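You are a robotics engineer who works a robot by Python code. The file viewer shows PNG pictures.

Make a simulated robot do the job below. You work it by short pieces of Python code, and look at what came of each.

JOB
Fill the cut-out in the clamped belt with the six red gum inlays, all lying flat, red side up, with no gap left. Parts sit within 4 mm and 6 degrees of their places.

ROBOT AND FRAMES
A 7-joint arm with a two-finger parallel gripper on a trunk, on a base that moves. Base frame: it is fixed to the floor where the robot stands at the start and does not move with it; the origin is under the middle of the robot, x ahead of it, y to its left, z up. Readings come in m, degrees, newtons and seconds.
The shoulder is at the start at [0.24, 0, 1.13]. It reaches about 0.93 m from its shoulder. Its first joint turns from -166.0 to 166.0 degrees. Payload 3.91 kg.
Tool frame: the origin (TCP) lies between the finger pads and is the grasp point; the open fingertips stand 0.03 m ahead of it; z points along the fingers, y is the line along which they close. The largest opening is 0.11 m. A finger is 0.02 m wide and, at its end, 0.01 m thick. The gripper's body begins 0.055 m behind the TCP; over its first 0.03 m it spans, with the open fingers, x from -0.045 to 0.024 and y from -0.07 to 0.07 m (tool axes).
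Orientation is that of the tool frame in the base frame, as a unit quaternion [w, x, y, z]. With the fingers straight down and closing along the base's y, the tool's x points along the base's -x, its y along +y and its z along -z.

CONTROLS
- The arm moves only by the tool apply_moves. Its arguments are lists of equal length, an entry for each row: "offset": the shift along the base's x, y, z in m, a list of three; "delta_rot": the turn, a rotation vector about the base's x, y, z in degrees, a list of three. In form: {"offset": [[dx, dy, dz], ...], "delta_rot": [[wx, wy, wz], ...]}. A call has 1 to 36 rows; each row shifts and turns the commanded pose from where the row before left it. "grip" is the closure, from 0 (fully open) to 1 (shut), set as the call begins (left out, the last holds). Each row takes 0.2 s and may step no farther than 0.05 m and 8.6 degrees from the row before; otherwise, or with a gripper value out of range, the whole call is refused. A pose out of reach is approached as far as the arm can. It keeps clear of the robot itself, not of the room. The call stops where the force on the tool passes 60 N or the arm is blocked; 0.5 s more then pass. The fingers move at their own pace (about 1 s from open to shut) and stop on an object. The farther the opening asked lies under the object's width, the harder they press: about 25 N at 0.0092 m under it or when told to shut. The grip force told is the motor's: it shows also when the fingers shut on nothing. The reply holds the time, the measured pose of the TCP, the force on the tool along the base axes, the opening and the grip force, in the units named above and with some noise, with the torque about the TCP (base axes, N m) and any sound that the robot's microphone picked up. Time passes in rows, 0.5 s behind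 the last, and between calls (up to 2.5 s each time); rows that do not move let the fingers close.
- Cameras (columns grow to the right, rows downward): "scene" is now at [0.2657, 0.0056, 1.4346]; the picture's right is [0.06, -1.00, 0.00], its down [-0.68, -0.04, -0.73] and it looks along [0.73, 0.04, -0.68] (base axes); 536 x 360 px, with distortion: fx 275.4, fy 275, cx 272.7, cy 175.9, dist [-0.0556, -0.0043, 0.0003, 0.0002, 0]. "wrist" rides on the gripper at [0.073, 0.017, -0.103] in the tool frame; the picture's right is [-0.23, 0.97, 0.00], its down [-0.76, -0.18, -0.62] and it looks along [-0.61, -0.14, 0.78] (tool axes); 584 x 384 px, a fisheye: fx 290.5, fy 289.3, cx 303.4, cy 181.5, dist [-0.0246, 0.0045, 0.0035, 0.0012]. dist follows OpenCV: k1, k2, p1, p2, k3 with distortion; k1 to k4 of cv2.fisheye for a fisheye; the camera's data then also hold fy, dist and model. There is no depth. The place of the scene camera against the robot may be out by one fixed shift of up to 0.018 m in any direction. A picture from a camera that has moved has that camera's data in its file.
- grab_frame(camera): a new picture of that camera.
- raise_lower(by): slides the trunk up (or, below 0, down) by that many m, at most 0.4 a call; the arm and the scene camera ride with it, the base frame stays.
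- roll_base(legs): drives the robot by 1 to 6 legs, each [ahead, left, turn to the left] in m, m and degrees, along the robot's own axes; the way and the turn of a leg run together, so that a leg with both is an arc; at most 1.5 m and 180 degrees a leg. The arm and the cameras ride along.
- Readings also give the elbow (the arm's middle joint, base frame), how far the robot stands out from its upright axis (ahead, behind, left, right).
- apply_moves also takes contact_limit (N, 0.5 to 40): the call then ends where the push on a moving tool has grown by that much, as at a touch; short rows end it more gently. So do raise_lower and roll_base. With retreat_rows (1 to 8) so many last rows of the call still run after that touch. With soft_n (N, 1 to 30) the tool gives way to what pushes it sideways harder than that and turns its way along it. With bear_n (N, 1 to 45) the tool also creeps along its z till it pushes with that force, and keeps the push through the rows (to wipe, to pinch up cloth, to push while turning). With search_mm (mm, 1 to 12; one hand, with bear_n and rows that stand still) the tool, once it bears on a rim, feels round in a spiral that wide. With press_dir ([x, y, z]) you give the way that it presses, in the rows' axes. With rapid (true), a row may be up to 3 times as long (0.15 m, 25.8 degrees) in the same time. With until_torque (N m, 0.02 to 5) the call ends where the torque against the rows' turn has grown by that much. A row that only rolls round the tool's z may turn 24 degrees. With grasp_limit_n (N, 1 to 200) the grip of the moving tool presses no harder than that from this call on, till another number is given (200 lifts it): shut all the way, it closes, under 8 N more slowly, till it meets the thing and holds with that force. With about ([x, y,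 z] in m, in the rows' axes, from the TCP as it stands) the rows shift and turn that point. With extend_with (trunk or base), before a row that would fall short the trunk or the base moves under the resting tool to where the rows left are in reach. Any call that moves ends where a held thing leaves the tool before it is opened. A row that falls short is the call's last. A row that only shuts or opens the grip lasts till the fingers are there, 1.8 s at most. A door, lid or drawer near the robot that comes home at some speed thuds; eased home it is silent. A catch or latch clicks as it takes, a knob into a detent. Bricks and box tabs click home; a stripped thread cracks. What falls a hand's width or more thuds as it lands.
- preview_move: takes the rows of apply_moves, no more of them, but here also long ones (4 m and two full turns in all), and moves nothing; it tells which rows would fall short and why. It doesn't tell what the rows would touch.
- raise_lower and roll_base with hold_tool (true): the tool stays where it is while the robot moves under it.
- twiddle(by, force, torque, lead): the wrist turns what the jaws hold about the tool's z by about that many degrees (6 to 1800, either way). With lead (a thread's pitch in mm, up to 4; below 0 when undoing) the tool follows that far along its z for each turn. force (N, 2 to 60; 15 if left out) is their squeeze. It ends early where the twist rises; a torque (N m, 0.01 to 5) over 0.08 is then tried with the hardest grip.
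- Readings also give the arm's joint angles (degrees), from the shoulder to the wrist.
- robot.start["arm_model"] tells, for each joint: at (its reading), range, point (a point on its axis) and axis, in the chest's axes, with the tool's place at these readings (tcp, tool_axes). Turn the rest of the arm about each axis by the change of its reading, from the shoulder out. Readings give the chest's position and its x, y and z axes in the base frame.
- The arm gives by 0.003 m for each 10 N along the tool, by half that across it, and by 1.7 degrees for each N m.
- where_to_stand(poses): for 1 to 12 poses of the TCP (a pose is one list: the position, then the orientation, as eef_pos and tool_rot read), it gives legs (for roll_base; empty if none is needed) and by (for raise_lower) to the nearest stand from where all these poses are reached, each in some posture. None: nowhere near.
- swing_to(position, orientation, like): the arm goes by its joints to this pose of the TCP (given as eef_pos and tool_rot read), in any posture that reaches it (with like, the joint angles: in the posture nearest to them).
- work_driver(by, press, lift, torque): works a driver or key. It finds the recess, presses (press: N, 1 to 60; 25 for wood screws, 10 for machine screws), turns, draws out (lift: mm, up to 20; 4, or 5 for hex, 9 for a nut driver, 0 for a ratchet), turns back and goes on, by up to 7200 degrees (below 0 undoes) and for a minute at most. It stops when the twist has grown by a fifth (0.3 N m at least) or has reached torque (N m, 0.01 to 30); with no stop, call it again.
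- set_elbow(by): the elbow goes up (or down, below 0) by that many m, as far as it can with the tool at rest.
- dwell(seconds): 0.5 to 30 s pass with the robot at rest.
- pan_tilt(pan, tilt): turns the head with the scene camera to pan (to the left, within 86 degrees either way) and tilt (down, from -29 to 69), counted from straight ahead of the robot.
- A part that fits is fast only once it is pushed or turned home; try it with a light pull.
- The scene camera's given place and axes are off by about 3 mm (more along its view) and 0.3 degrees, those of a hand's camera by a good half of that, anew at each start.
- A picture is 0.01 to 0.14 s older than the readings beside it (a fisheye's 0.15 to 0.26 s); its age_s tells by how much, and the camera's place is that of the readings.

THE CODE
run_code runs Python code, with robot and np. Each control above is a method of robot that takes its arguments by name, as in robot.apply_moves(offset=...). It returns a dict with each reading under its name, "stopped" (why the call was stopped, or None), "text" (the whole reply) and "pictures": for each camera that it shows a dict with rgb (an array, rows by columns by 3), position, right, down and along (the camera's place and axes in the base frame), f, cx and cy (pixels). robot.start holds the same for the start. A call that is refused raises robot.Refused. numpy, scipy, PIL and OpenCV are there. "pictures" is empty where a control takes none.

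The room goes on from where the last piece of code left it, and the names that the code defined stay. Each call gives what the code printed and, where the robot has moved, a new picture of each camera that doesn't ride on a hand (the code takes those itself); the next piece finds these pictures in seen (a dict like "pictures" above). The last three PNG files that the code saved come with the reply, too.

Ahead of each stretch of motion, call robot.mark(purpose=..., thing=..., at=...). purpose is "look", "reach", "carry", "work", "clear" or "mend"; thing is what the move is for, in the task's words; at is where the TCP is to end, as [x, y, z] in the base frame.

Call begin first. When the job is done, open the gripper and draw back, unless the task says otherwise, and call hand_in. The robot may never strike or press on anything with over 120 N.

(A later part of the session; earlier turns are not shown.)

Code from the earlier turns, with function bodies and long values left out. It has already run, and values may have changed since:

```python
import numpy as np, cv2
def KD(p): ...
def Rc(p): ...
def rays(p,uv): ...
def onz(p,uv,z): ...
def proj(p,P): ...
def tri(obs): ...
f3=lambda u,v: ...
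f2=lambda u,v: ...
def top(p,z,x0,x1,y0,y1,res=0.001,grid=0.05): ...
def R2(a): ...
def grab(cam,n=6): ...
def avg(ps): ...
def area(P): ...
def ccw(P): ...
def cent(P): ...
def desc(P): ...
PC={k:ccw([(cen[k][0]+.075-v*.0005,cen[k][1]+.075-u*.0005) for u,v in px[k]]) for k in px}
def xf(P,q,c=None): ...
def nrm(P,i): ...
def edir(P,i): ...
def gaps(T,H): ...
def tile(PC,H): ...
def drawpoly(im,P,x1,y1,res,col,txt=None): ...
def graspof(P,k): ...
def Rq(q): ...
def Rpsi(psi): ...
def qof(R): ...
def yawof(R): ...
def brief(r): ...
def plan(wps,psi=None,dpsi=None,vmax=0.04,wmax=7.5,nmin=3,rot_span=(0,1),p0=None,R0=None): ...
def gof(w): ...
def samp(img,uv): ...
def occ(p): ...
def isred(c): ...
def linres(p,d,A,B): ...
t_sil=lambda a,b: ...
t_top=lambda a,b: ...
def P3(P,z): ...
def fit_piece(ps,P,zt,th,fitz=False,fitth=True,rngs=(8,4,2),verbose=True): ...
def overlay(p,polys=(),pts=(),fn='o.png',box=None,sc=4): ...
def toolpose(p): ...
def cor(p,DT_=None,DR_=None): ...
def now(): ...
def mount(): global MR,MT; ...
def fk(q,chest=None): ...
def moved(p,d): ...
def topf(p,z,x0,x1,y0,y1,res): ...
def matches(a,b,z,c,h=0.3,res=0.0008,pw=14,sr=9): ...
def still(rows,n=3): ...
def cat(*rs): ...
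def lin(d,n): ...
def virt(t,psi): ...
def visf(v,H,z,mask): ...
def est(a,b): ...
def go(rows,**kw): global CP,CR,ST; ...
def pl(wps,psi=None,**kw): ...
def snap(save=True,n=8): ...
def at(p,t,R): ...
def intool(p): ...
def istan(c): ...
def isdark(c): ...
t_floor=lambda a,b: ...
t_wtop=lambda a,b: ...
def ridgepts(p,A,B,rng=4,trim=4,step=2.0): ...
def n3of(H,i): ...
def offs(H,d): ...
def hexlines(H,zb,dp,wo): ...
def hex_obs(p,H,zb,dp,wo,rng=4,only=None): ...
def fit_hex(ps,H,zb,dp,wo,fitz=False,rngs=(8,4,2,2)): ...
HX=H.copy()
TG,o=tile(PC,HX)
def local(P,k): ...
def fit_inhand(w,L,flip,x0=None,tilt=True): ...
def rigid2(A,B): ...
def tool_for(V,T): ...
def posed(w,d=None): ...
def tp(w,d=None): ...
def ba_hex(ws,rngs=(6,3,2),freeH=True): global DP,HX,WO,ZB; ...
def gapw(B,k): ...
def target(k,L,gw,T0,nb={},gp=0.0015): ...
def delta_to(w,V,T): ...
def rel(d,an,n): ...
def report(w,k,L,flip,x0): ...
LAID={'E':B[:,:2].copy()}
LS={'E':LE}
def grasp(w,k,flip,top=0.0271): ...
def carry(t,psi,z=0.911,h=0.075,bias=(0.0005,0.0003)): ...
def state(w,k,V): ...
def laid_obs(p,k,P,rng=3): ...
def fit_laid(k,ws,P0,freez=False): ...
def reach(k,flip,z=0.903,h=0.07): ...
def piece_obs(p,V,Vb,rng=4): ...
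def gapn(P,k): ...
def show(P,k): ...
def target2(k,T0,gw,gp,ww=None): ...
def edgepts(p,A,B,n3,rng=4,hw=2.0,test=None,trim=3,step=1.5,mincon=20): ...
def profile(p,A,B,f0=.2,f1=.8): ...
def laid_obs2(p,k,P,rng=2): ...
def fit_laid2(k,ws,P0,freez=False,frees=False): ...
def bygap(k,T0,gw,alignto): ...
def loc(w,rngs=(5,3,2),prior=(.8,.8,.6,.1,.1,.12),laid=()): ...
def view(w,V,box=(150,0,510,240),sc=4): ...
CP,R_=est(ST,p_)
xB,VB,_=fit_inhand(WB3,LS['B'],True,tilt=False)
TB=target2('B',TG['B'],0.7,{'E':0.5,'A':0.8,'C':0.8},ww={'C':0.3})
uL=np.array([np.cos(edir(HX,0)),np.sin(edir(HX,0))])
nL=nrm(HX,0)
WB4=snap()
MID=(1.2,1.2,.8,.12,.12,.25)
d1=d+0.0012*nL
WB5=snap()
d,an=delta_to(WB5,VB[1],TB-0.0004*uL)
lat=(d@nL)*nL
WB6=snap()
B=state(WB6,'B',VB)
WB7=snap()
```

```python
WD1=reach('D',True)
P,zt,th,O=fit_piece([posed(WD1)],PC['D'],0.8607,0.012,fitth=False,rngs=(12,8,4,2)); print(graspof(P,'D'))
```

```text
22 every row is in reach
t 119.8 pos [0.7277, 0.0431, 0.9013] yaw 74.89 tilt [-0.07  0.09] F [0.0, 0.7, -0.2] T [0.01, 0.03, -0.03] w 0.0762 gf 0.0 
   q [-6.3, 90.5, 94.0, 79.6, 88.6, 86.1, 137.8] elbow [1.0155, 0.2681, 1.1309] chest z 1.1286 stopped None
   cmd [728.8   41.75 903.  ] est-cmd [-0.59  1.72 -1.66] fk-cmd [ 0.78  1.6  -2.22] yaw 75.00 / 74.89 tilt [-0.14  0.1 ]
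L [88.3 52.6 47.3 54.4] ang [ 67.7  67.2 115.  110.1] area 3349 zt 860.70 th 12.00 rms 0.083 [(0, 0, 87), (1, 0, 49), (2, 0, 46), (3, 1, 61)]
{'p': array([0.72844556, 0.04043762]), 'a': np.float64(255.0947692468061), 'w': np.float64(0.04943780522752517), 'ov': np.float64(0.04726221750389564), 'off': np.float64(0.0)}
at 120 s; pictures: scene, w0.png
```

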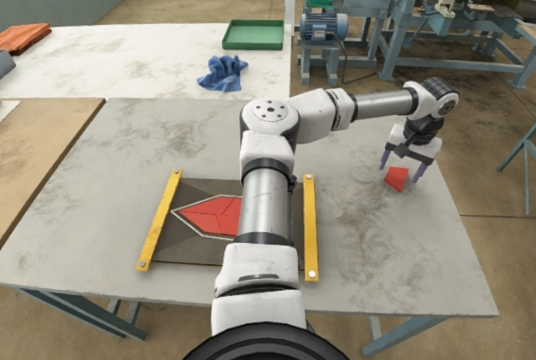

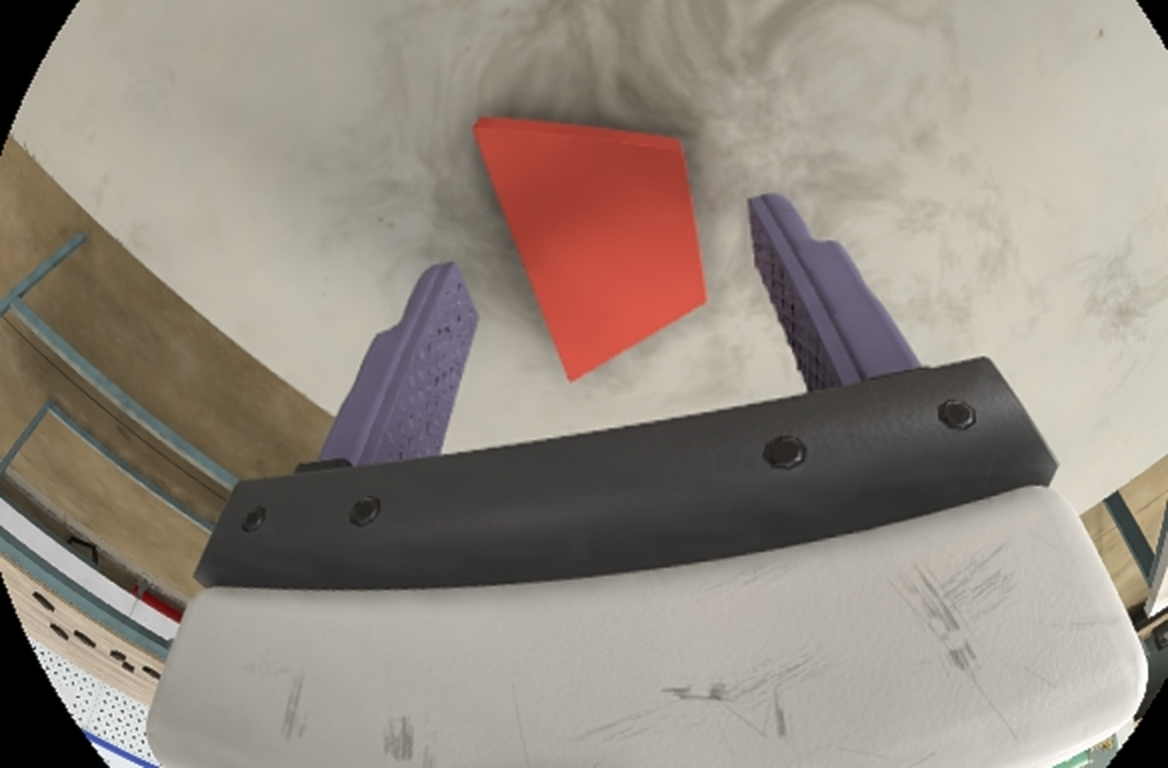

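```python
PC['D']=P
WD2,WD3=grasp(WD1,'D',True,top=0.0277)
P2=fit_piece([posed(WD2)],PC['D'],0.8607,0.012,fitth=False)[0]; print(graspof(P2,'D'))
LS['D']=(local(PC['D'],'D')+local(P2,'D'))/2
fit_inhand(WD2,LS['D'],True,tilt=False); xD,VD,_=fit_inhand(WD3,LS['D'],True,tilt=False); fit_inhand(WD3,LS['D'],True)
for ww in (WD1,WD2,WD3): print(ww['est'][0])
TD=target2('D',TG['D'],0.8,0.8)
```

```text
to grasp [  0.2  -3.  -13.6] 0.2
t 120.9 pos [0.7298, 0.0414, 0.8892] yaw 74.89 tilt [-0.07  0.09] F [0.2, 0.1, 0.2] T [-0.03, 0.03, 0.0] w 0.0762 gf 0.0 
   q [-5.8, 89.5, 94.9, 78.6, 89.4, 85.1, 138.3] elbow [1.0103, 0.2642, 1.1234] chest z 1.1286 stopped None
   cmd [729.03  38.72 889.36] est-cmd [ 0.05  2.77 -1.55] fk-cmd [ 0.01  1.84 -2.5 ] yaw 75.20 / 74.87 tilt [-0.12  0.08]
t 123.7 pos [0.7298, 0.0414, 0.8893] yaw 74.89 tilt [-0.07  0.09] F [0.3, 0.0, 0.5] T [0.01, 0.02, -0.01] w 0.0491 gf 12.5 
   q [-5.9, 89.5, 94.8, 78.6, 89.4, 85.1, 138.3] elbow [1.0103, 0.2642, 1.1234] chest z 1.1286 stopped None
   cmd [729.03  38.72 889.36] est-cmd [ 0.28  2.61 -1.25] fk-cmd [ 0.62  1.37 -1.83] yaw 75.20 / 74.91 tilt [-0.16  0.07]
L [88.5 52.8 47.4 54.6] ang [ 67.7  67.2 115.  110.1] area 3370 zt 860.70 th 12.00 rms 0.093 [(0, 0, 93), (1, 0, 52), (2, 0, 50), (3, 1, 68)]
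{'p': array([0.72935903, 0.04091184]), 'a': np.float64(255.0714698283203), 'w': np.float64(0.0496032185244728), 'ov': np.float64(0.04738123327276364), 'off': np.float64(0.0)}
inhand [-0.41  0.52 -0.18 26.92 -0.   -0.  ] rms 0.094 [(0, 0, 93), (1, 0, 52), (2, 0, 50), (3, 1, 68)]
inhand [-0.35  0.53 -0.16 27.1  -0.    0.  ] rms 0.338 [(0, 0, 67), (1, 0, 52), (2, 0, 23), (3, 1, 67)]
inhand [-0.35  0.53 -0.16 27.06 -0.1   0.07] rms 0.338 [(0, 0, 67), (1, 0, 52), (2, 0, 23), (3, 1, 67)]
[0.72820881 0.04346873 0.90134009]
[0.72908443 0.04148694 0.88781454]
[0.72931117 0.04132469 0.88810936]
  walls [(0, array([0.42, 0.23])), (1, array([1.22, 1.17]))] neighbours [('B', array([1.25, 1.18])), ('F', array([0.6, 0.4])), ('A', array([0.9 , 0.97]))]
at 124 s; pictures: scene, w0.png
```

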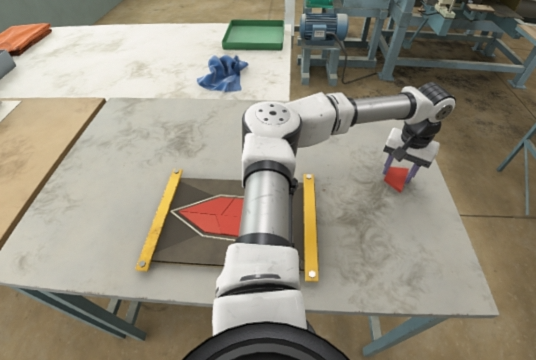

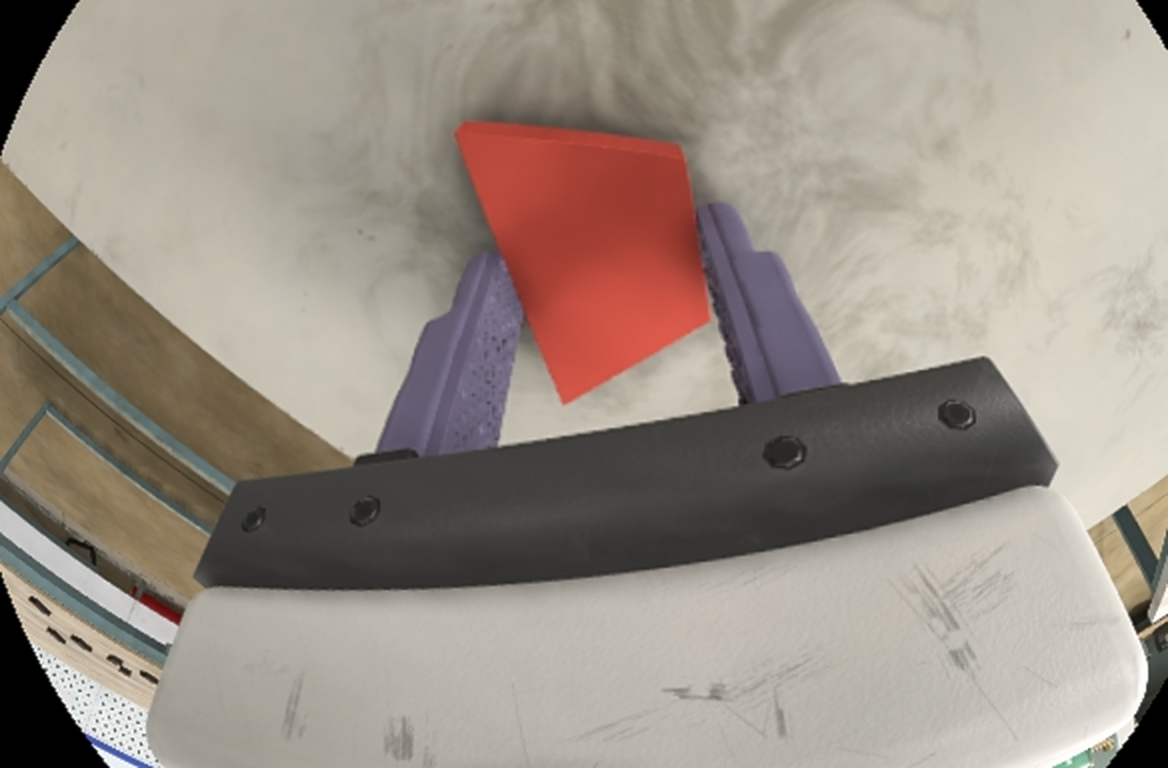

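```python
T0=TD+0.001*uL+0.001*nL; show(T0,'D')
t,psi=tool_for(VD[1],T0); print(t,psi)
rows,pv=carry(t,psi+0.2,z=0.9155,h=0.08,bias=(0.0007,0.0002))
assert 'every row is in reach' in pv
robot.mark(purpose='carry',thing='red gum inlay',at=[*map(float,tool_for(VD[1],TD)[0]),0.901])
go(rows); WD4=snap()
loc(WD4,rngs=(8,4,2),prior=MID,laid='F')
B=state(WD4,'D',VD); show(B,'D'); view(WD4,VD,box=(100,0,460,240))
```

```text
walls [(0, array([-0.58, -0.77])), (1, array([-0.06, -0.11]))] neighbours [('B', array([1.74, 1.67])), ('F', array([1.63, 1.43])), ('A', array([1.94, 2.  ]))]
[1.02573054 0.29755575] 188.28602692269743
25 every row is in reach
t 128.8 pos [1.0228, 0.2989, 0.9142] yaw 188.02 tilt [-0.12  0.11] F [0.3, 0.0, -0.7] T [0.04, 0.01, -0.02] w 0.0491 gf 11.8 
   q [-72.1, 95.2, 94.0, 136.2, 89.0, 83.3, 34.0] elbow [1.2663, 0.5655, 1.1614] chest z 1.1295 stopped None
   cmd [1025.03  297.36  915.5 ] est-cmd [-0.62  1.52 -1.23] fk-cmd [-0.47  2.19 -1.33] yaw 188.49 / 188.07 tilt [-0.22  0.03]
loc [-0.21  0.33 -0.47  0.01 -0.05 -0.07] [(0, 2, 14, 0.02), (1, 2, 59, -0.0), (2, 2, 56, 0.07), (3, 2, 17, -0.1), ('F', 0, 49, -0.04), ('F', 1, 14, 0.14)]
[(0, array([-2.34, -2.77])), (1, array([-1.96, -2.29]))] bottom over belt [10.39 10.14 10.26 10.39] tips over belt 17.70
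  walls [(0, array([-2.34, -2.77])), (1, array([-1.96, -2.29]))] neighbours [('B', array([2.43, 2.12])), ('F', array([3.78, 3.24])), ('A', array([3.73, 3.7 ]))]
at 129 s; pictures: scene, w0.png, o.png
```

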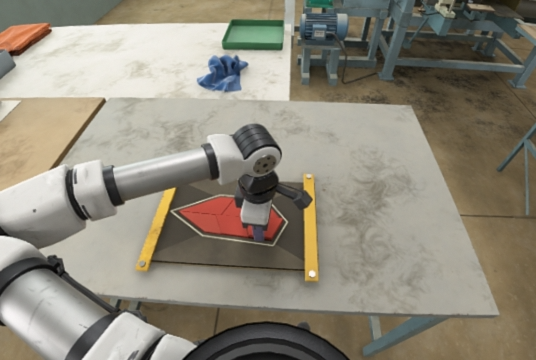

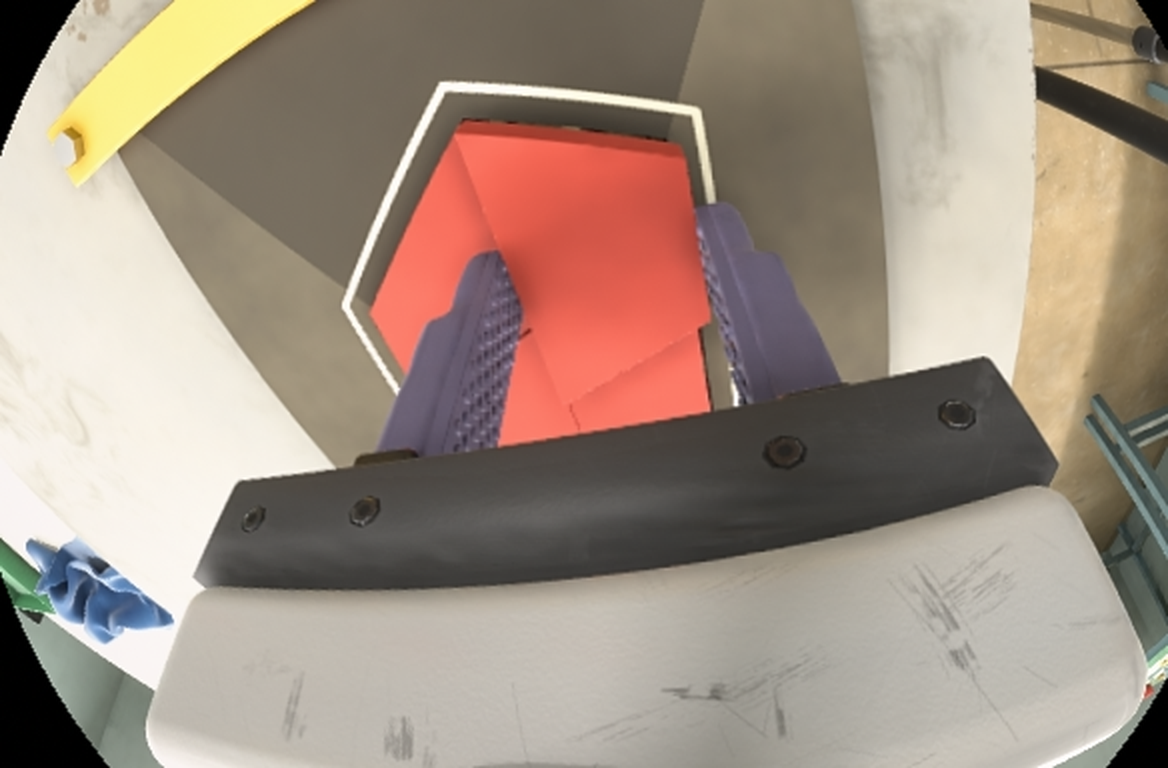

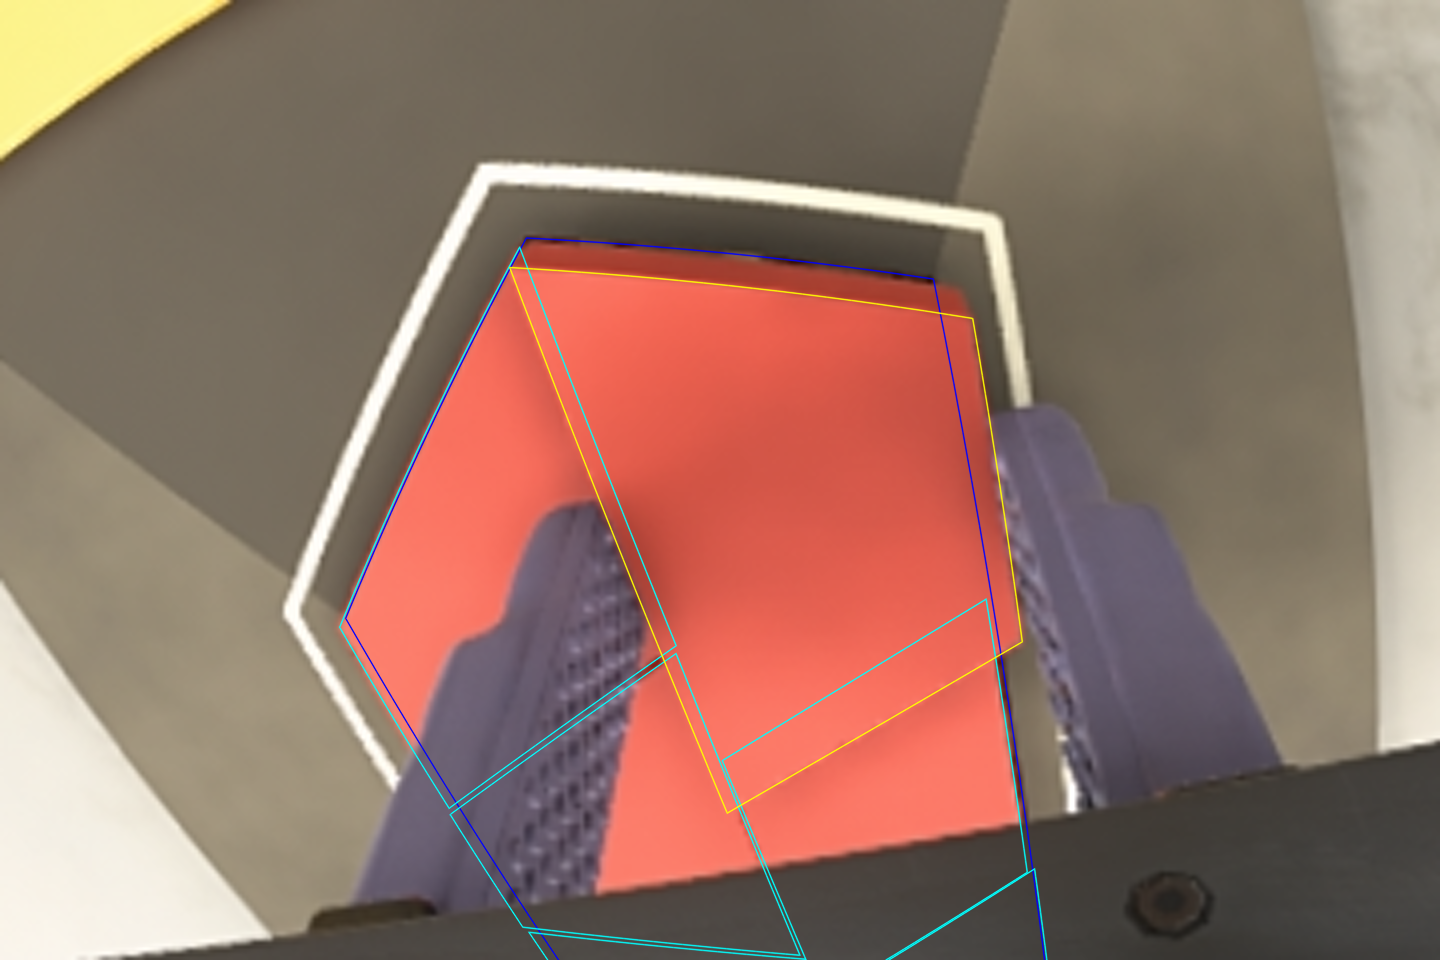

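```python
TD1=TD-0.0005*nL; show(TD1,'D')
d,an=delta_to(WD4,VD[1],TD1); d1=d+0.0018*nL+0.0009*uL
go(still(cat(rel([*d1,-0.004],an+0.1,1),rel([0,0,-0.0036],0,2),rel([*(d-d1),-0.0008],0,2)),3),contact_limit=4)
WD5=snap(); loc(WD5,prior=MID); B=state(WD5,'D',VD); show(B,'D'); fit_laid2('F',[WD5],LAID['F']); view(WD5,VD,box=(100,0,460,240))
```

```text
walls [(0, array([0.92, 0.73])), (1, array([1.4 , 1.34]))] neighbours [('B', array([1.46, 1.39])), ('F', array([ 0.1, -0.1])), ('A', array([0.4 , 0.47]))]
shift [ 2.83 -3.03] turn 0.29
t 130.6 pos [1.0258, 0.2951, 0.906] yaw 188.26 tilt [-0.35  0.09] F [-0.6, 2.4, -0.2] T [0.04, 0.07, -0.03] w 0.0491 gf 12.4 
   q [-71.8, 94.7, 95.3, 135.3, 90.1, 82.8, 34.2] elbow [1.2649, 0.5631, 1.1559] chest z 1.1296 stopped None
   cmd [1027.87  294.32  907.1 ] est-cmd [-0.83  1.25 -1.  ] fk-cmd [-0.38  1.81 -0.81] yaw 188.88 / 188.40 tilt [-0.35  0.11]
loc [-0.03  0.39 -0.32 -0.03 -0.08  0.02] [(0, 2, 14, 0.07), (1, 2, 63, -0.01), (2, 2, 59, 0.03), (3, 2, 17, -0.08)]
[(0, array([1.03, 0.95])), (1, array([1.31, 1.38]))] bottom over belt [2.41 2.02 2.21 2.43] tips over belt 9.67
  walls [(0, array([1.03, 0.95])), (1, array([1.31, 1.38]))] neighbours [('B', array([1.55, 1.59])), ('F', array([-0.16, -0.21])), ('A', array([0.3 , 0.42]))]
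F [(2, array([-0.19, -0.11])), (3, array([-0.04,  0.02]))] dz -0.00 scale -0.00% [(0, 0, 52, -0.02), (1, 0, 14, -0.0)]
at 131 s; pictures: scene, w0.png, o.png
```

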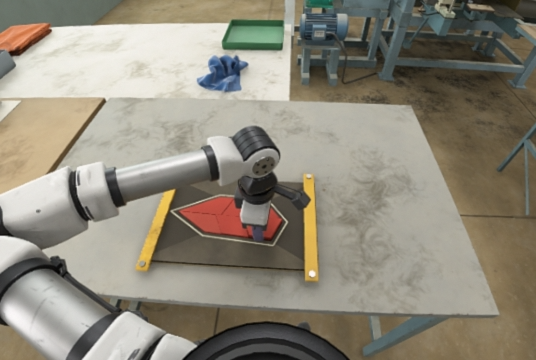

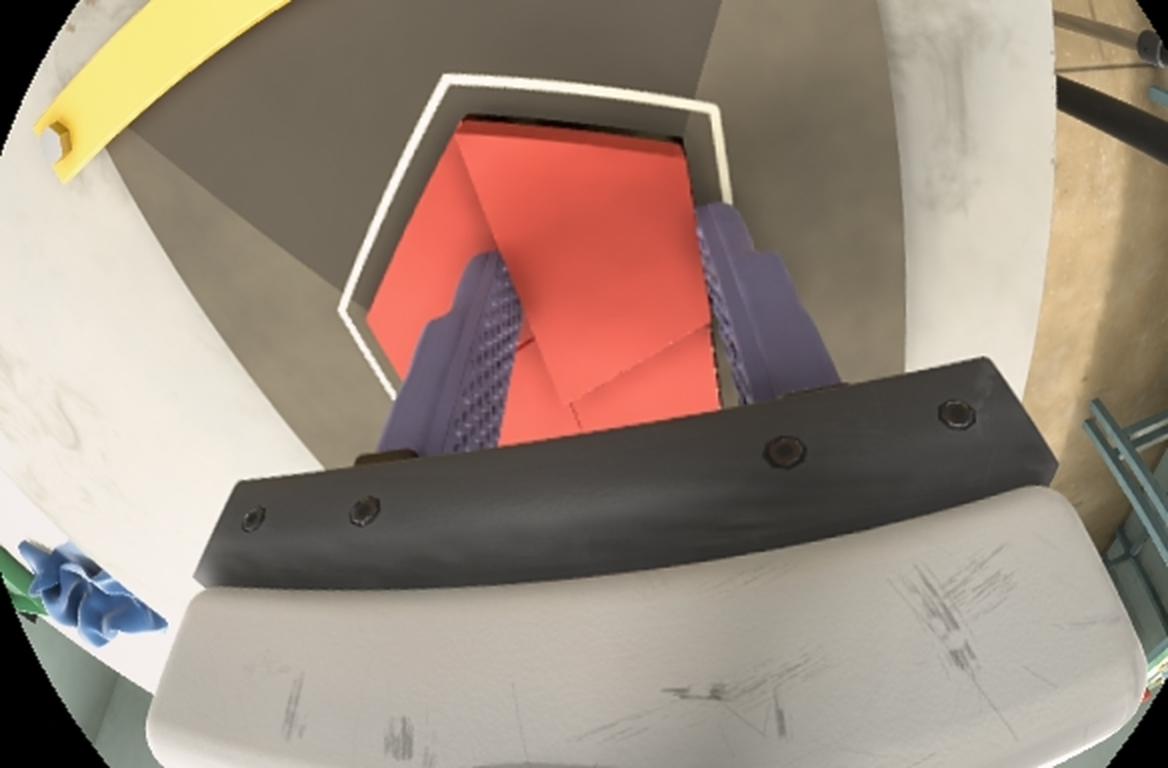

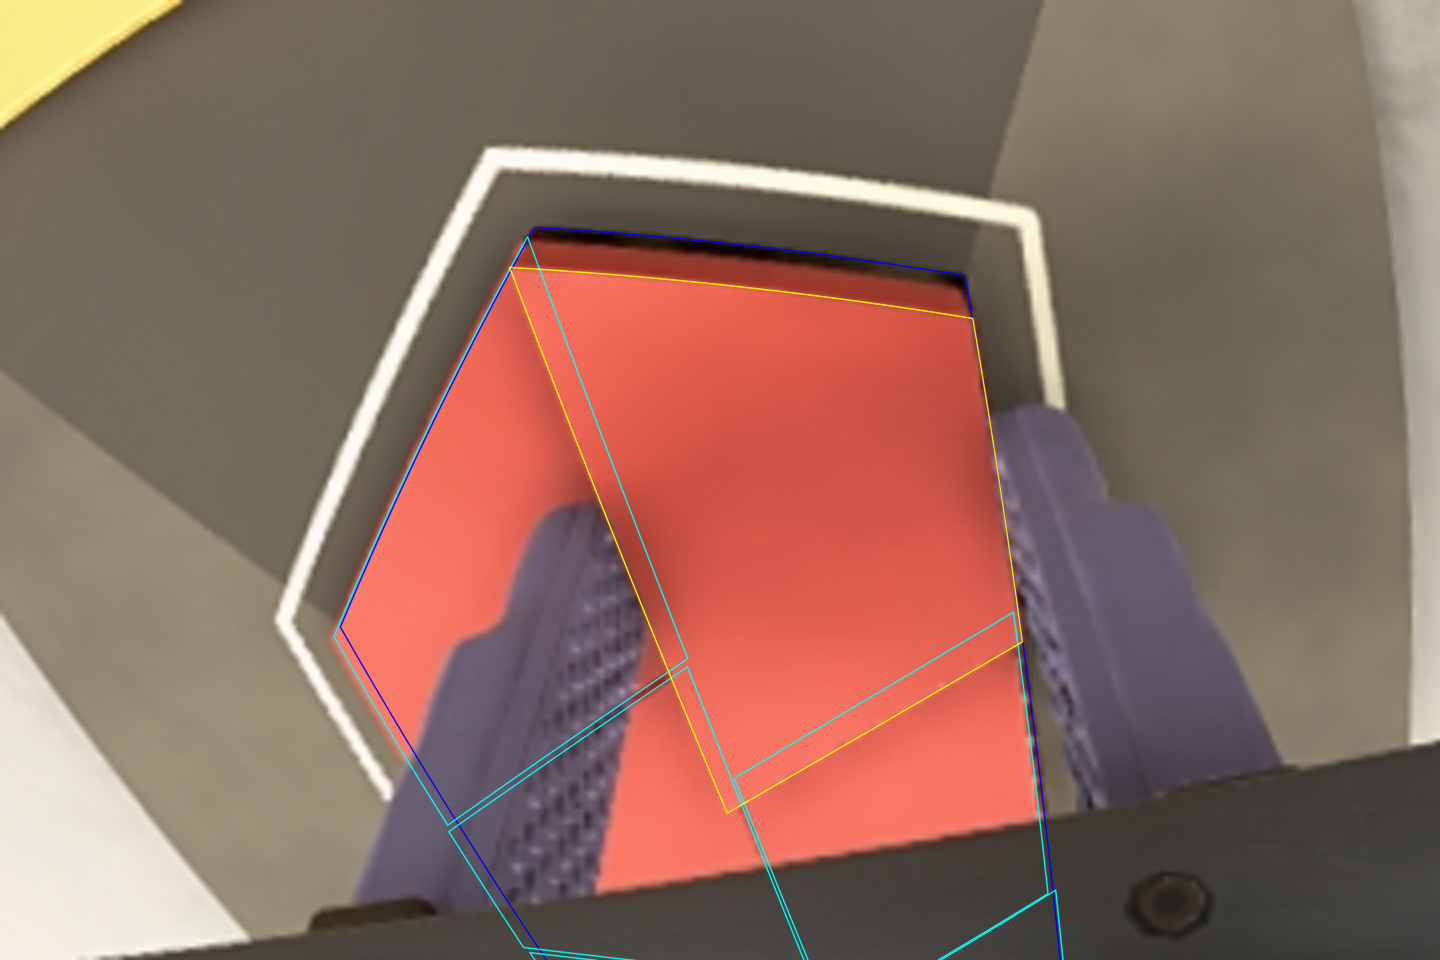

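```python
LAID['F']=fit_laid2('F',[WD5],LAID['F'])
go(still(cat(rel([*(0.0005*nL),-0.001],0,1),rel([0,0,-0.0039],0,3)),3),contact_limit=5)
WD6=snap(); loc(WD6,prior=MID); B=state(WD6,'D',VD); show(B,'D'); view(WD6,VD,box=(100,0,460,240))
```

```text
F [(2, array([-0.19, -0.11])), (3, array([-0.04,  0.02]))] dz -0.00 scale -0.00% [(0, 0, 52, -0.02), (1, 0, 14, -0.0)]
t 132.2 pos [1.0273, 0.2977, 0.8999] yaw 188.49 tilt [-0.22 -0.13] F [-0.4, -0.5, 0.1] T [-0.02, -0.01, 0.0] w 0.0491 gf 12.2 
   q [-72.0, 94.4, 96.0, 135.5, 91.0, 82.4, 34.1] elbow [1.2646, 0.5647, 1.1537] chest z 1.1295 stopped None
   cmd [1027.8   294.82  902.2 ] est-cmd [-0.11  1.92 -1.29] fk-cmd [ 0.2   2.06 -0.57] yaw 188.88 / 188.50 tilt [-0.26 -0.07]
loc [ 0.07  0.23 -0.07 -0.04 -0.08 -0.02] [(0, 2, 13, 0.06), (1, 2, 65, -0.03), (2, 2, 60, 0.03), (3, 2, 18, -0.07)]
[(0, array([0.25, 0.22])), (1, array([1.9 , 2.03]))] bottom over belt [-2.5  -2.79 -2.78 -2.63] tips over belt 4.73
  walls [(0, array([0.25, 0.22])), (1, array([1.9 , 2.03]))] neighbours [('B', array([0.35, 0.44])), ('F', array([1.42, 1.24])), ('A', array([1.05, 1.19]))]
at 132 s; pictures: scene, w0.png, o.png
```

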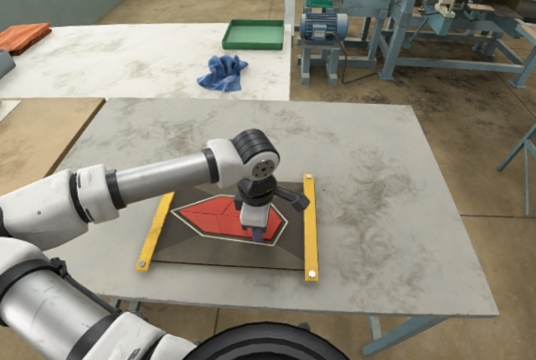

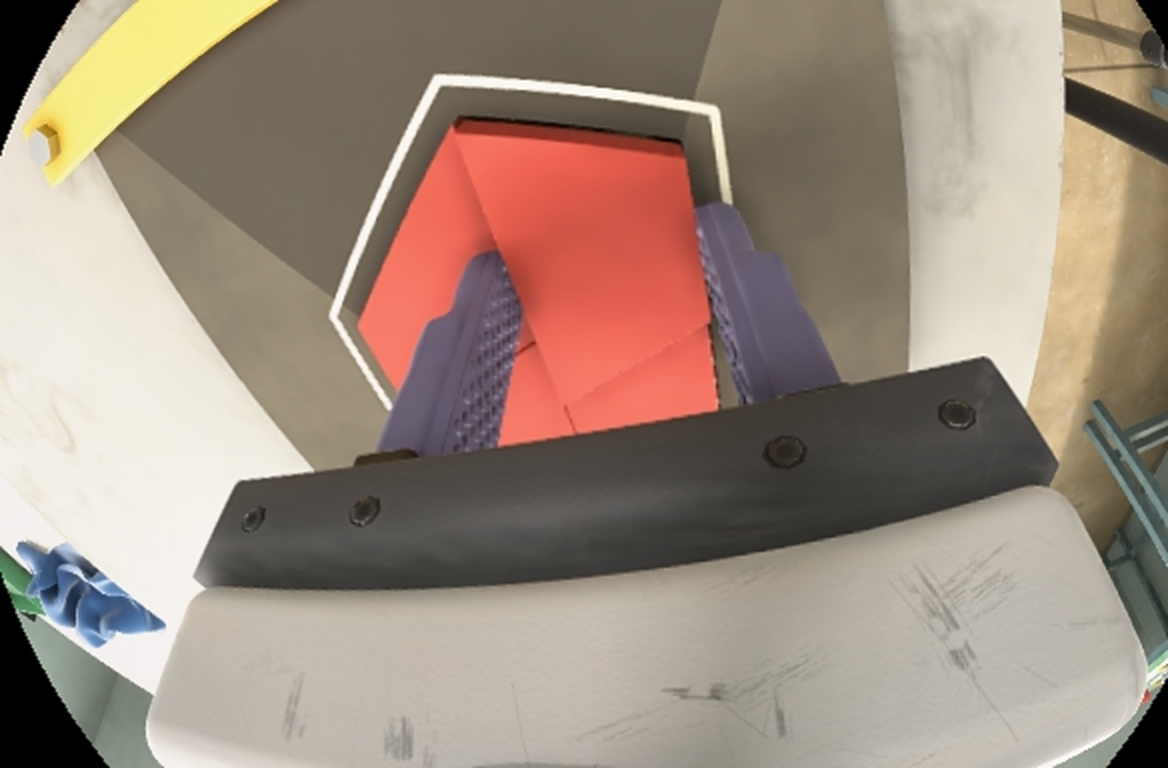

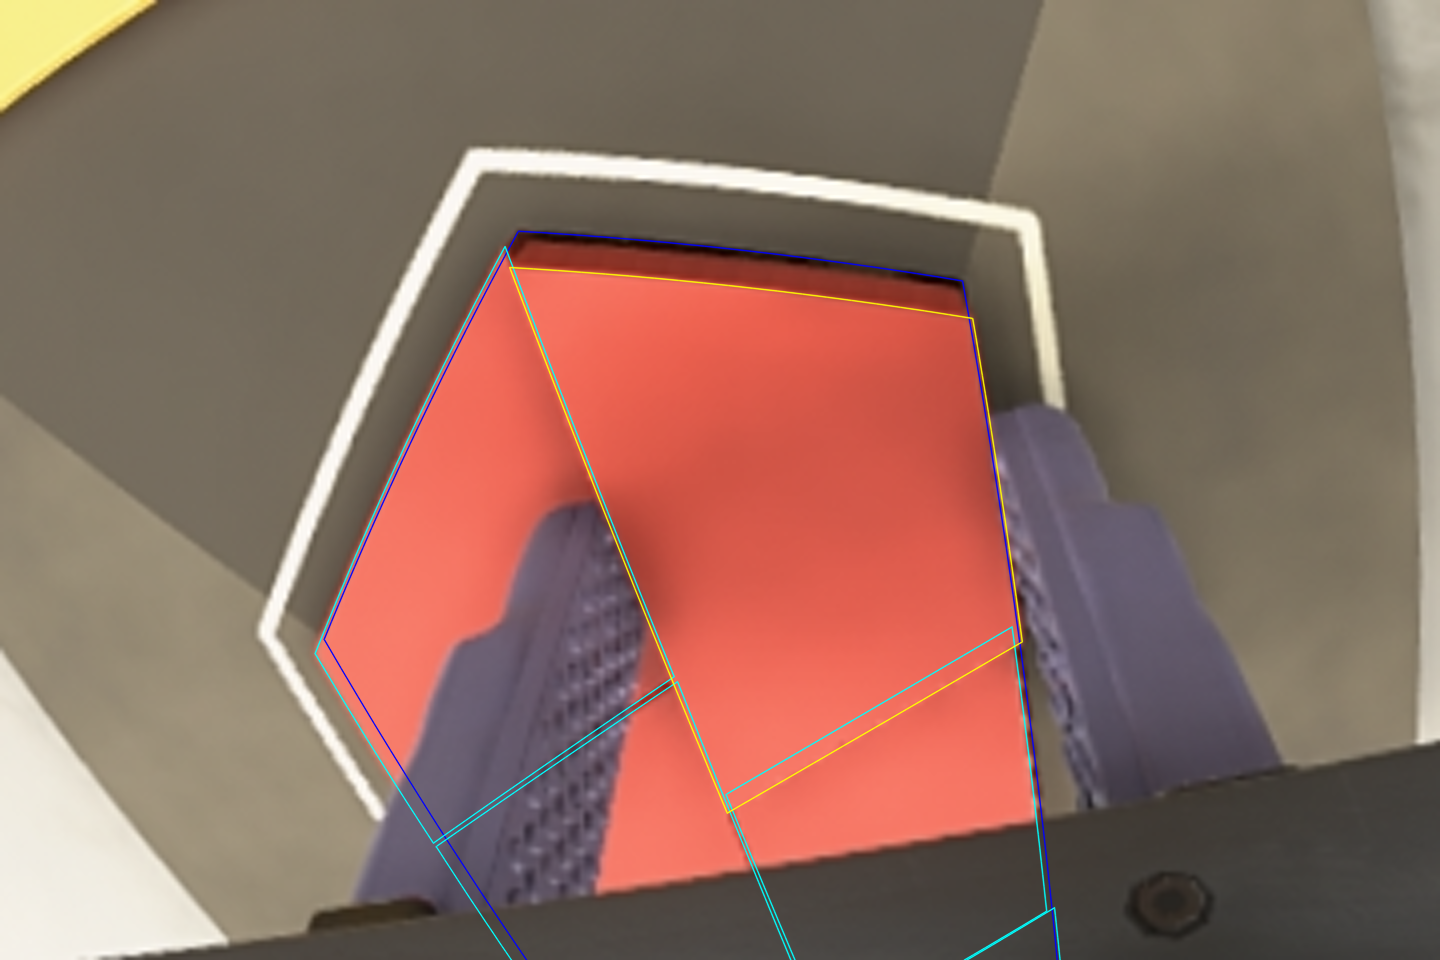

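```python
robot.mark(purpose='clear',thing='red gum inlay',at=[1.02,0.25,1.03])
go(lin([0,0,0],4),grip=gof(0.062))
WD7=snap(); loc(WD7,prior=MID); LAID['D']=fit_laid2('D',[WD7],B[:,:2]); fit_laid2('D',[WD7],LAID['D'],freez=True); show(LAID['D'],'D'); view(WD7,None,box=(100,0,460,240))
```

```text
t 133.6 pos [1.0273, 0.2981, 0.8999] yaw 188.49 tilt [-0.21 -0.25] F [0.0, 0.9, 1.4] T [-0.05, -0.07, -0.02] w 0.0621 gf 0.2 
   q [-72.0, 94.5, 96.1, 135.6, 91.2, 82.4, 33.9] elbow [1.2681, 0.566, 1.1526] chest z 1.1296 stopped None
   cmd [1027.8   294.82  902.2 ] est-cmd [ 0.29  2.32 -2.1 ] fk-cmd [ 0.65  2.54 -0.65] yaw 188.88 / 188.54 tilt [-0.17 -0.18]
loc [-0.32  0.27  0.61 -0.03 -0.06 -0.02] [(0, 2, 27, 0.01), (1, 2, 65, -0.02), (2, 2, 60, 0.01), (3, 2, 14, -0.07)]
D [(0, array([0.06, 0.09])), (1, array([1.59, 1.79]))] dz 0.00 scale 0.00% [(0, 0, 68, 0.05), (1, 0, 11, -0.04), (2, 0, 37, 0.15)]
D [(0, array([0.02, 0.06])), (1, array([1.44, 1.64]))] dz 0.20 scale -0.00% [(0, 0, 68, 0.01), (1, 0, 10, -0.01), (2, 0, 37, 0.02)]
  walls [(0, array([0.06, 0.09])), (1, array([1.59, 1.79]))] neighbours [('B', array([0.46, 0.62])), ('F', array([1.53, 1.44])), ('A', array([1.24, 1.42]))]
at 134 s; pictures: scene, w0.png, o.png
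```

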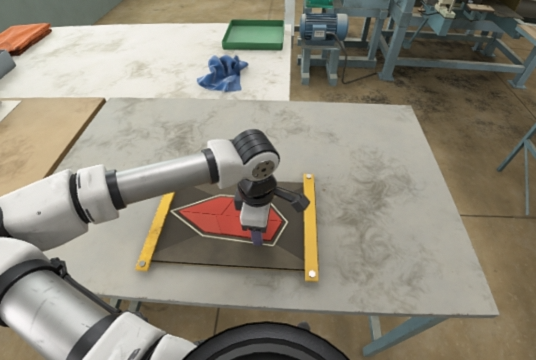

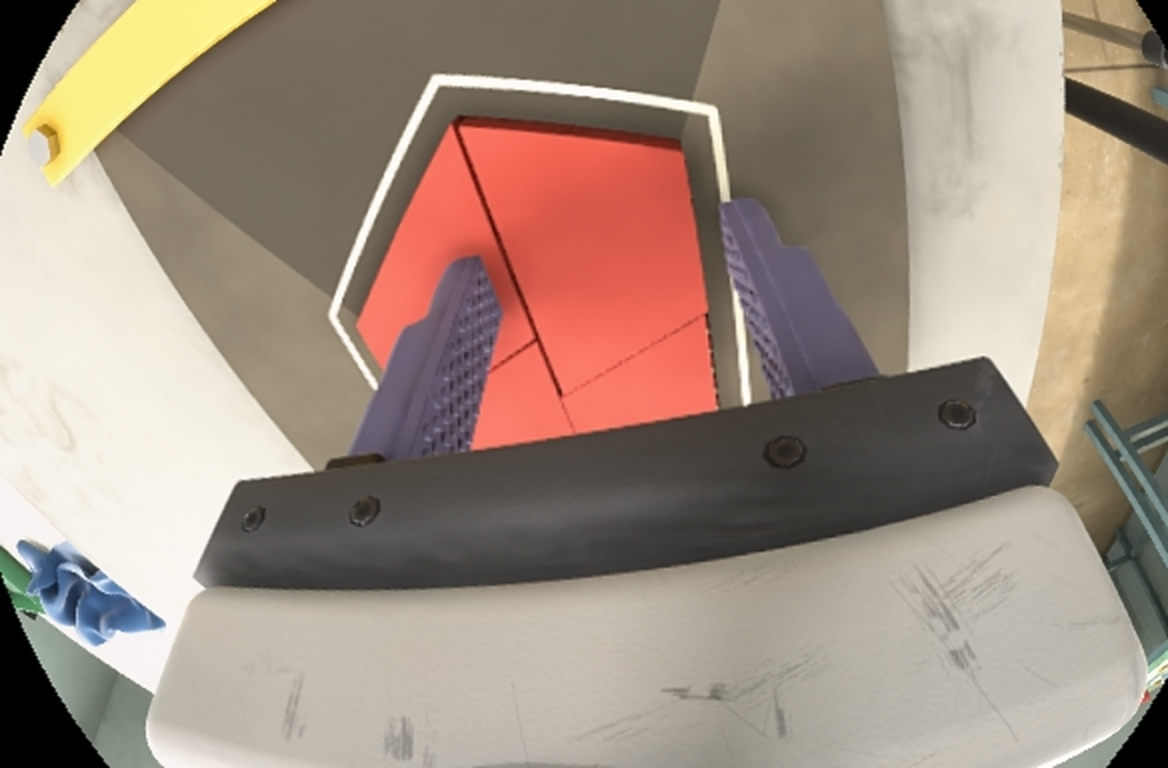

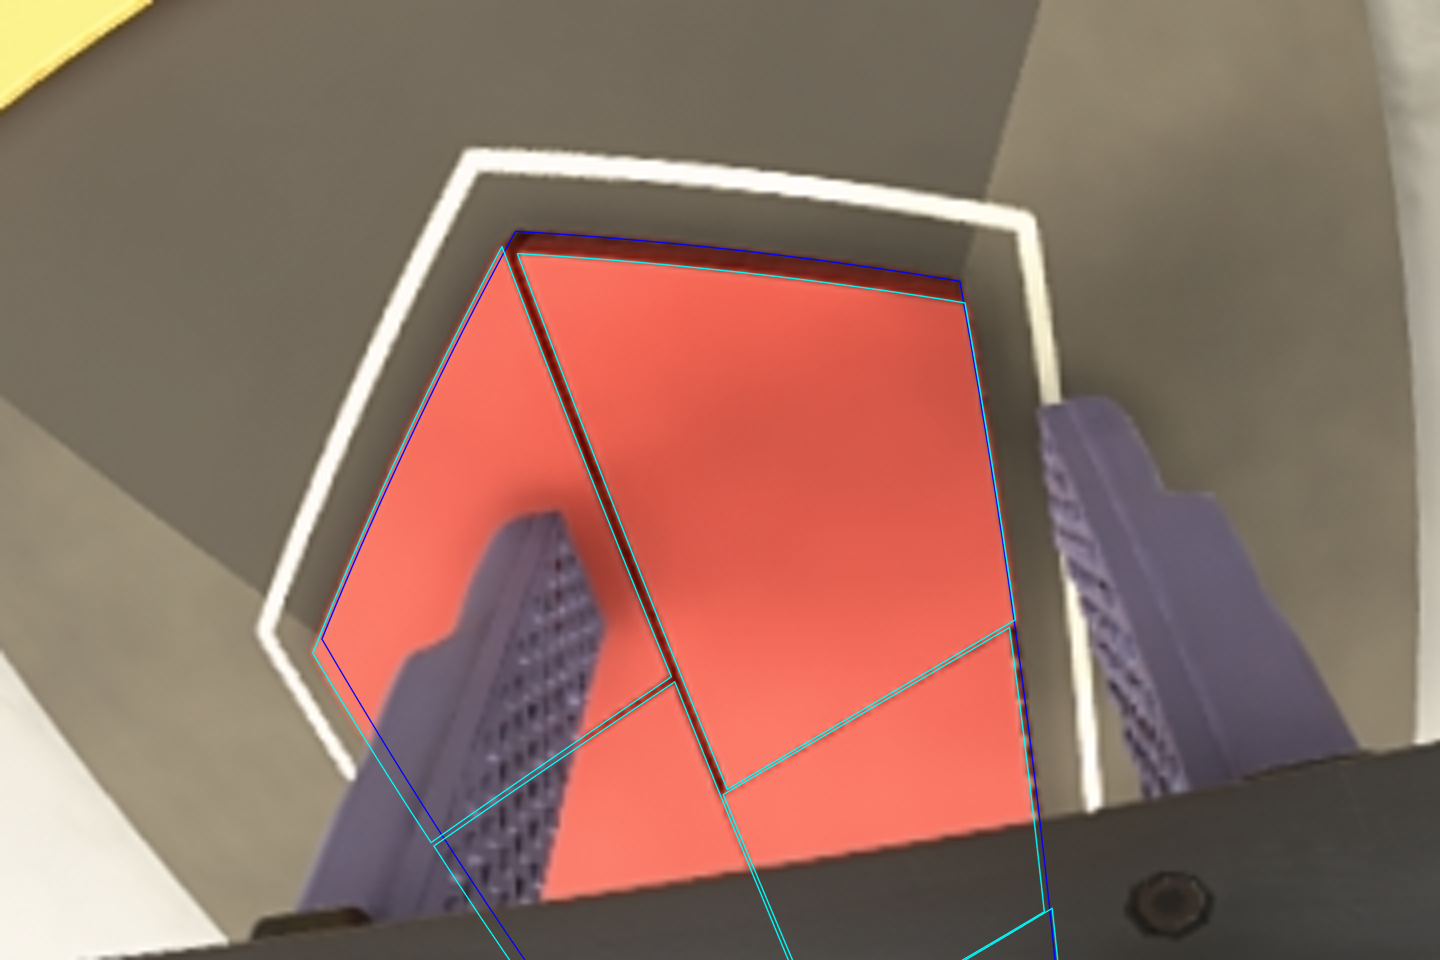

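```python
robot.mark(purpose='clear',thing='belt',at=[1.035,0.28,1.06])
go(still(pl([CP+[0,0,0.08],[1.035,0.28,1.06]]),3),grip=0.0)
WZ=snap(); loc(WZ,rngs=(6,3,2),prior=(1.5,1.5,1,.2,.2,.3))
NOM,o=tile({k:LS[k] for k in LS},HX); print('nominal gaps',o.x[-2:])
for k in 'ABCDEF':
    Pk=fit_laid2(k,[WZ],LAID[k]); an,_=rigid2(NOM[k],Pk); print('   ',k,'off place mm',np.round(np.linalg.norm(cent(Pk)-cent(NOM[k]))*1000,2),'deg %.2f'%np.degrees(an))
overlay(WZ,box=(220,0,400,230),sc=5,fn='a.png')
```

```text
t 135.7 pos [1.0343, 0.2804, 1.0584] yaw 188.49 tilt [-0.11 -0.12] F [-0.6, 0.3, -0.5] T [0.01, 0.02, 0.02] w 0.11 gf 0.1 
   q [-71.8, 103.7, 73.3, 128.0, 68.9, 94.0, 38.3] elbow [1.2567, 0.5651, 1.2242] chest z 1.1302 stopped None
   cmd [1035.  280. 1060.] est-cmd [-0.91  0.75 -0.78] fk-cmd [-1.33  1.44 -0.4 ] yaw 188.88 / 188.57 tilt [-0.12 -0.14]
loc [ 1.19  0.15  0.75 -0.03 -0.04 -0.04] [(0, 2, 62, 0.0), (1, 2, 24, -0.02), (2, 2, 34, 0.01), (3, 2, 42, -0.04), (4, 2, 34, 0.0), (5, 2, 28, 0.01)]
nominal gaps [0.00034031 0.00093804]
A [(3, array([-0.07, -0.35]))] dz 0.00 scale 0.00% [(0, 0, 9, -0.01), (1, 0, 20, -0.04)]
    A off place mm 1.19 deg -0.41
B [(0, array([1.26, 1.33]))] dz -0.00 scale 0.00% [(1, 0, 22, -0.01), (2, 0, 7, -0.07)]
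    B off place mm 2.87 deg 0.14
C [(3, array([-0.34, -0.18])), (4, array([-0.76, -0.3 ]))] dz -0.00 scale -0.00% [(0, 0, 32, -0.03), (2, 0, 20, -0.02), (3, 0, 10, 0.02)]
    C off place mm 1.13 deg 0.22
D [(0, array([0.1 , 0.01])), (1, array([-3.17, -3.11]))] dz 0.00 scale 0.00% [(0, 0, 36, -0.08), (2, 0, 19, -0.0)]
    D off place mm 3.64 deg -0.09
E [(5, array([-0.37,  0.13])), (0, array([-0.39, -0.13]))] dz -0.00 scale -0.00% [(0, 0, 11, -0.18), (2, 0, 21, -0.13), (3, 0, 26, -0.0)]
    E off place mm 0.67 deg 0.23
F [(2, array([ 0.09, -0.51])), (3, array([ 0.32, -0.01]))] dz -0.00 scale -0.00% [(0, 0, 30, -0.18), (1, 0, 14, 0.1), (2, 0, 15, -0.22)]
    F off place mm 0.82 deg -0.50
at 136 s; pictures: scene, w0.png, a.png
```

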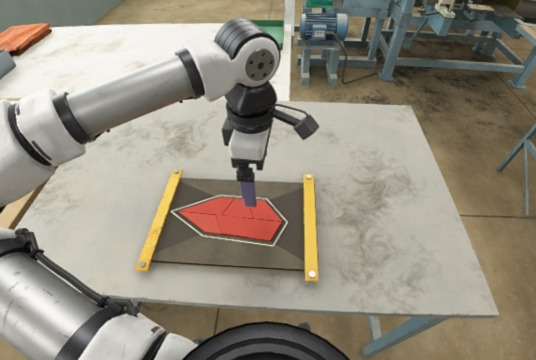

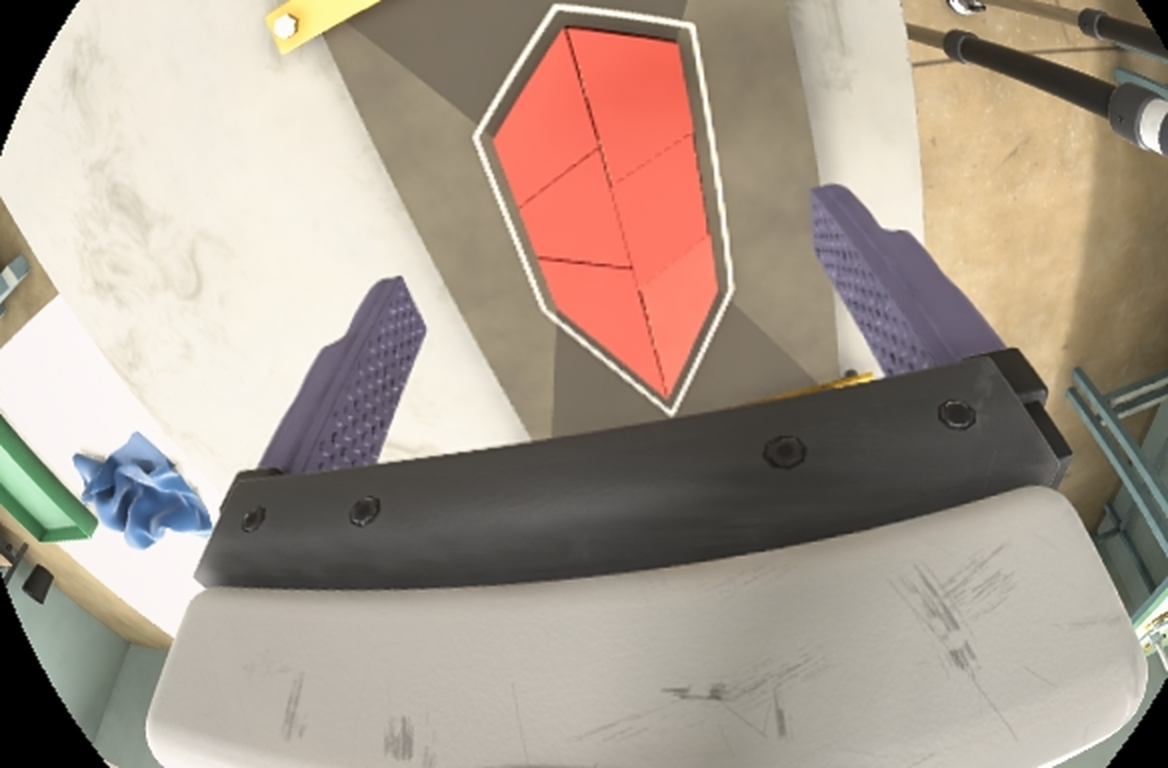

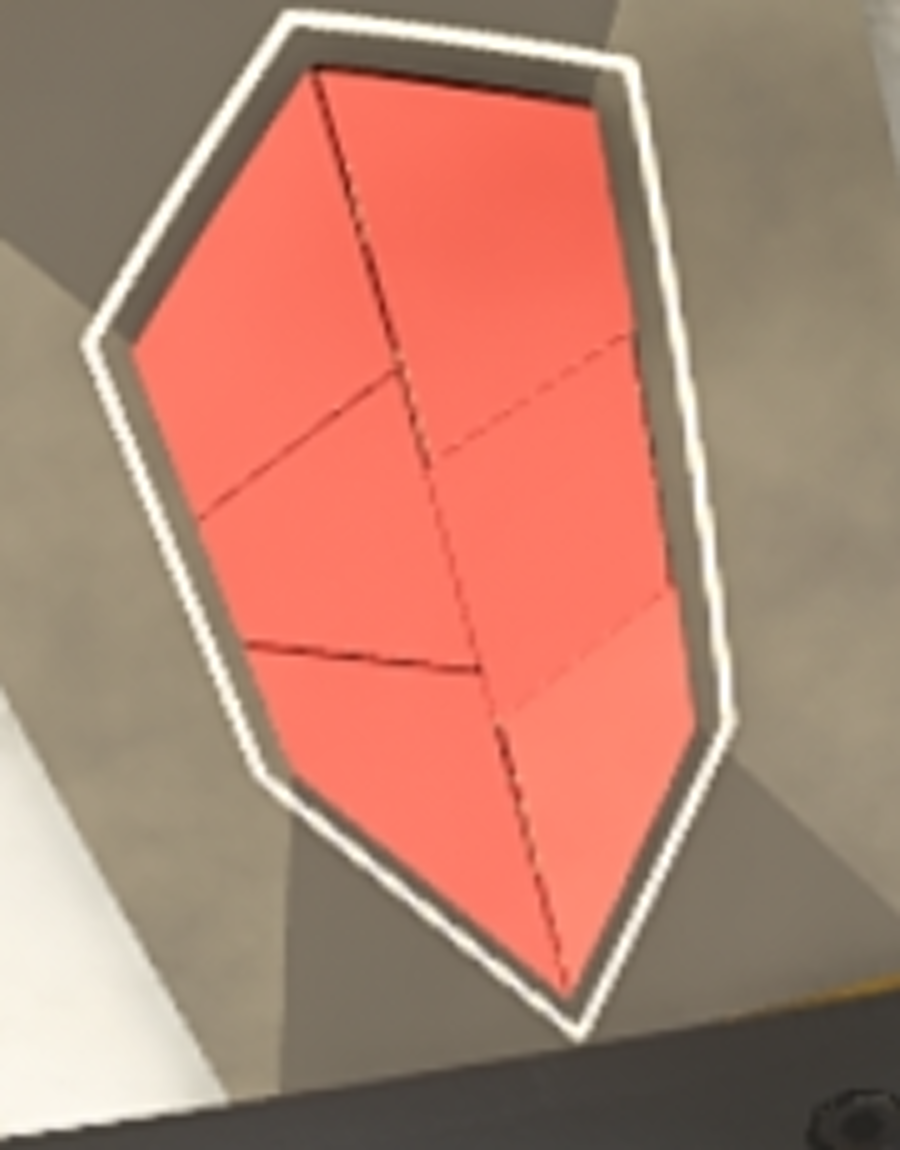

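```python
for k in 'ABCDEF':
    an,_=rigid2(NOM[k],LAID[k]); print(k,'off place mm %.2f deg %.2f'%(np.linalg.norm(cent(LAID[k])-cent(NOM[k]))*1000,np.degrees(an)))
view(WZ,None,box=(220,0,400,230),sc=5)
SZ=grab('scene'); overlay(SZ,box=(130,160,330,290),sc=6,fn='b.png')
```

```text
A off place mm 0.49 deg -0.34
B off place mm 1.64 deg -0.11
C off place mm 0.35 deg -0.10
D off place mm 1.49 deg 0.06
E off place mm 0.53 deg 0.02
F off place mm 0.45 deg 0.05
at 136 s; pictures: o.png, b.png
```

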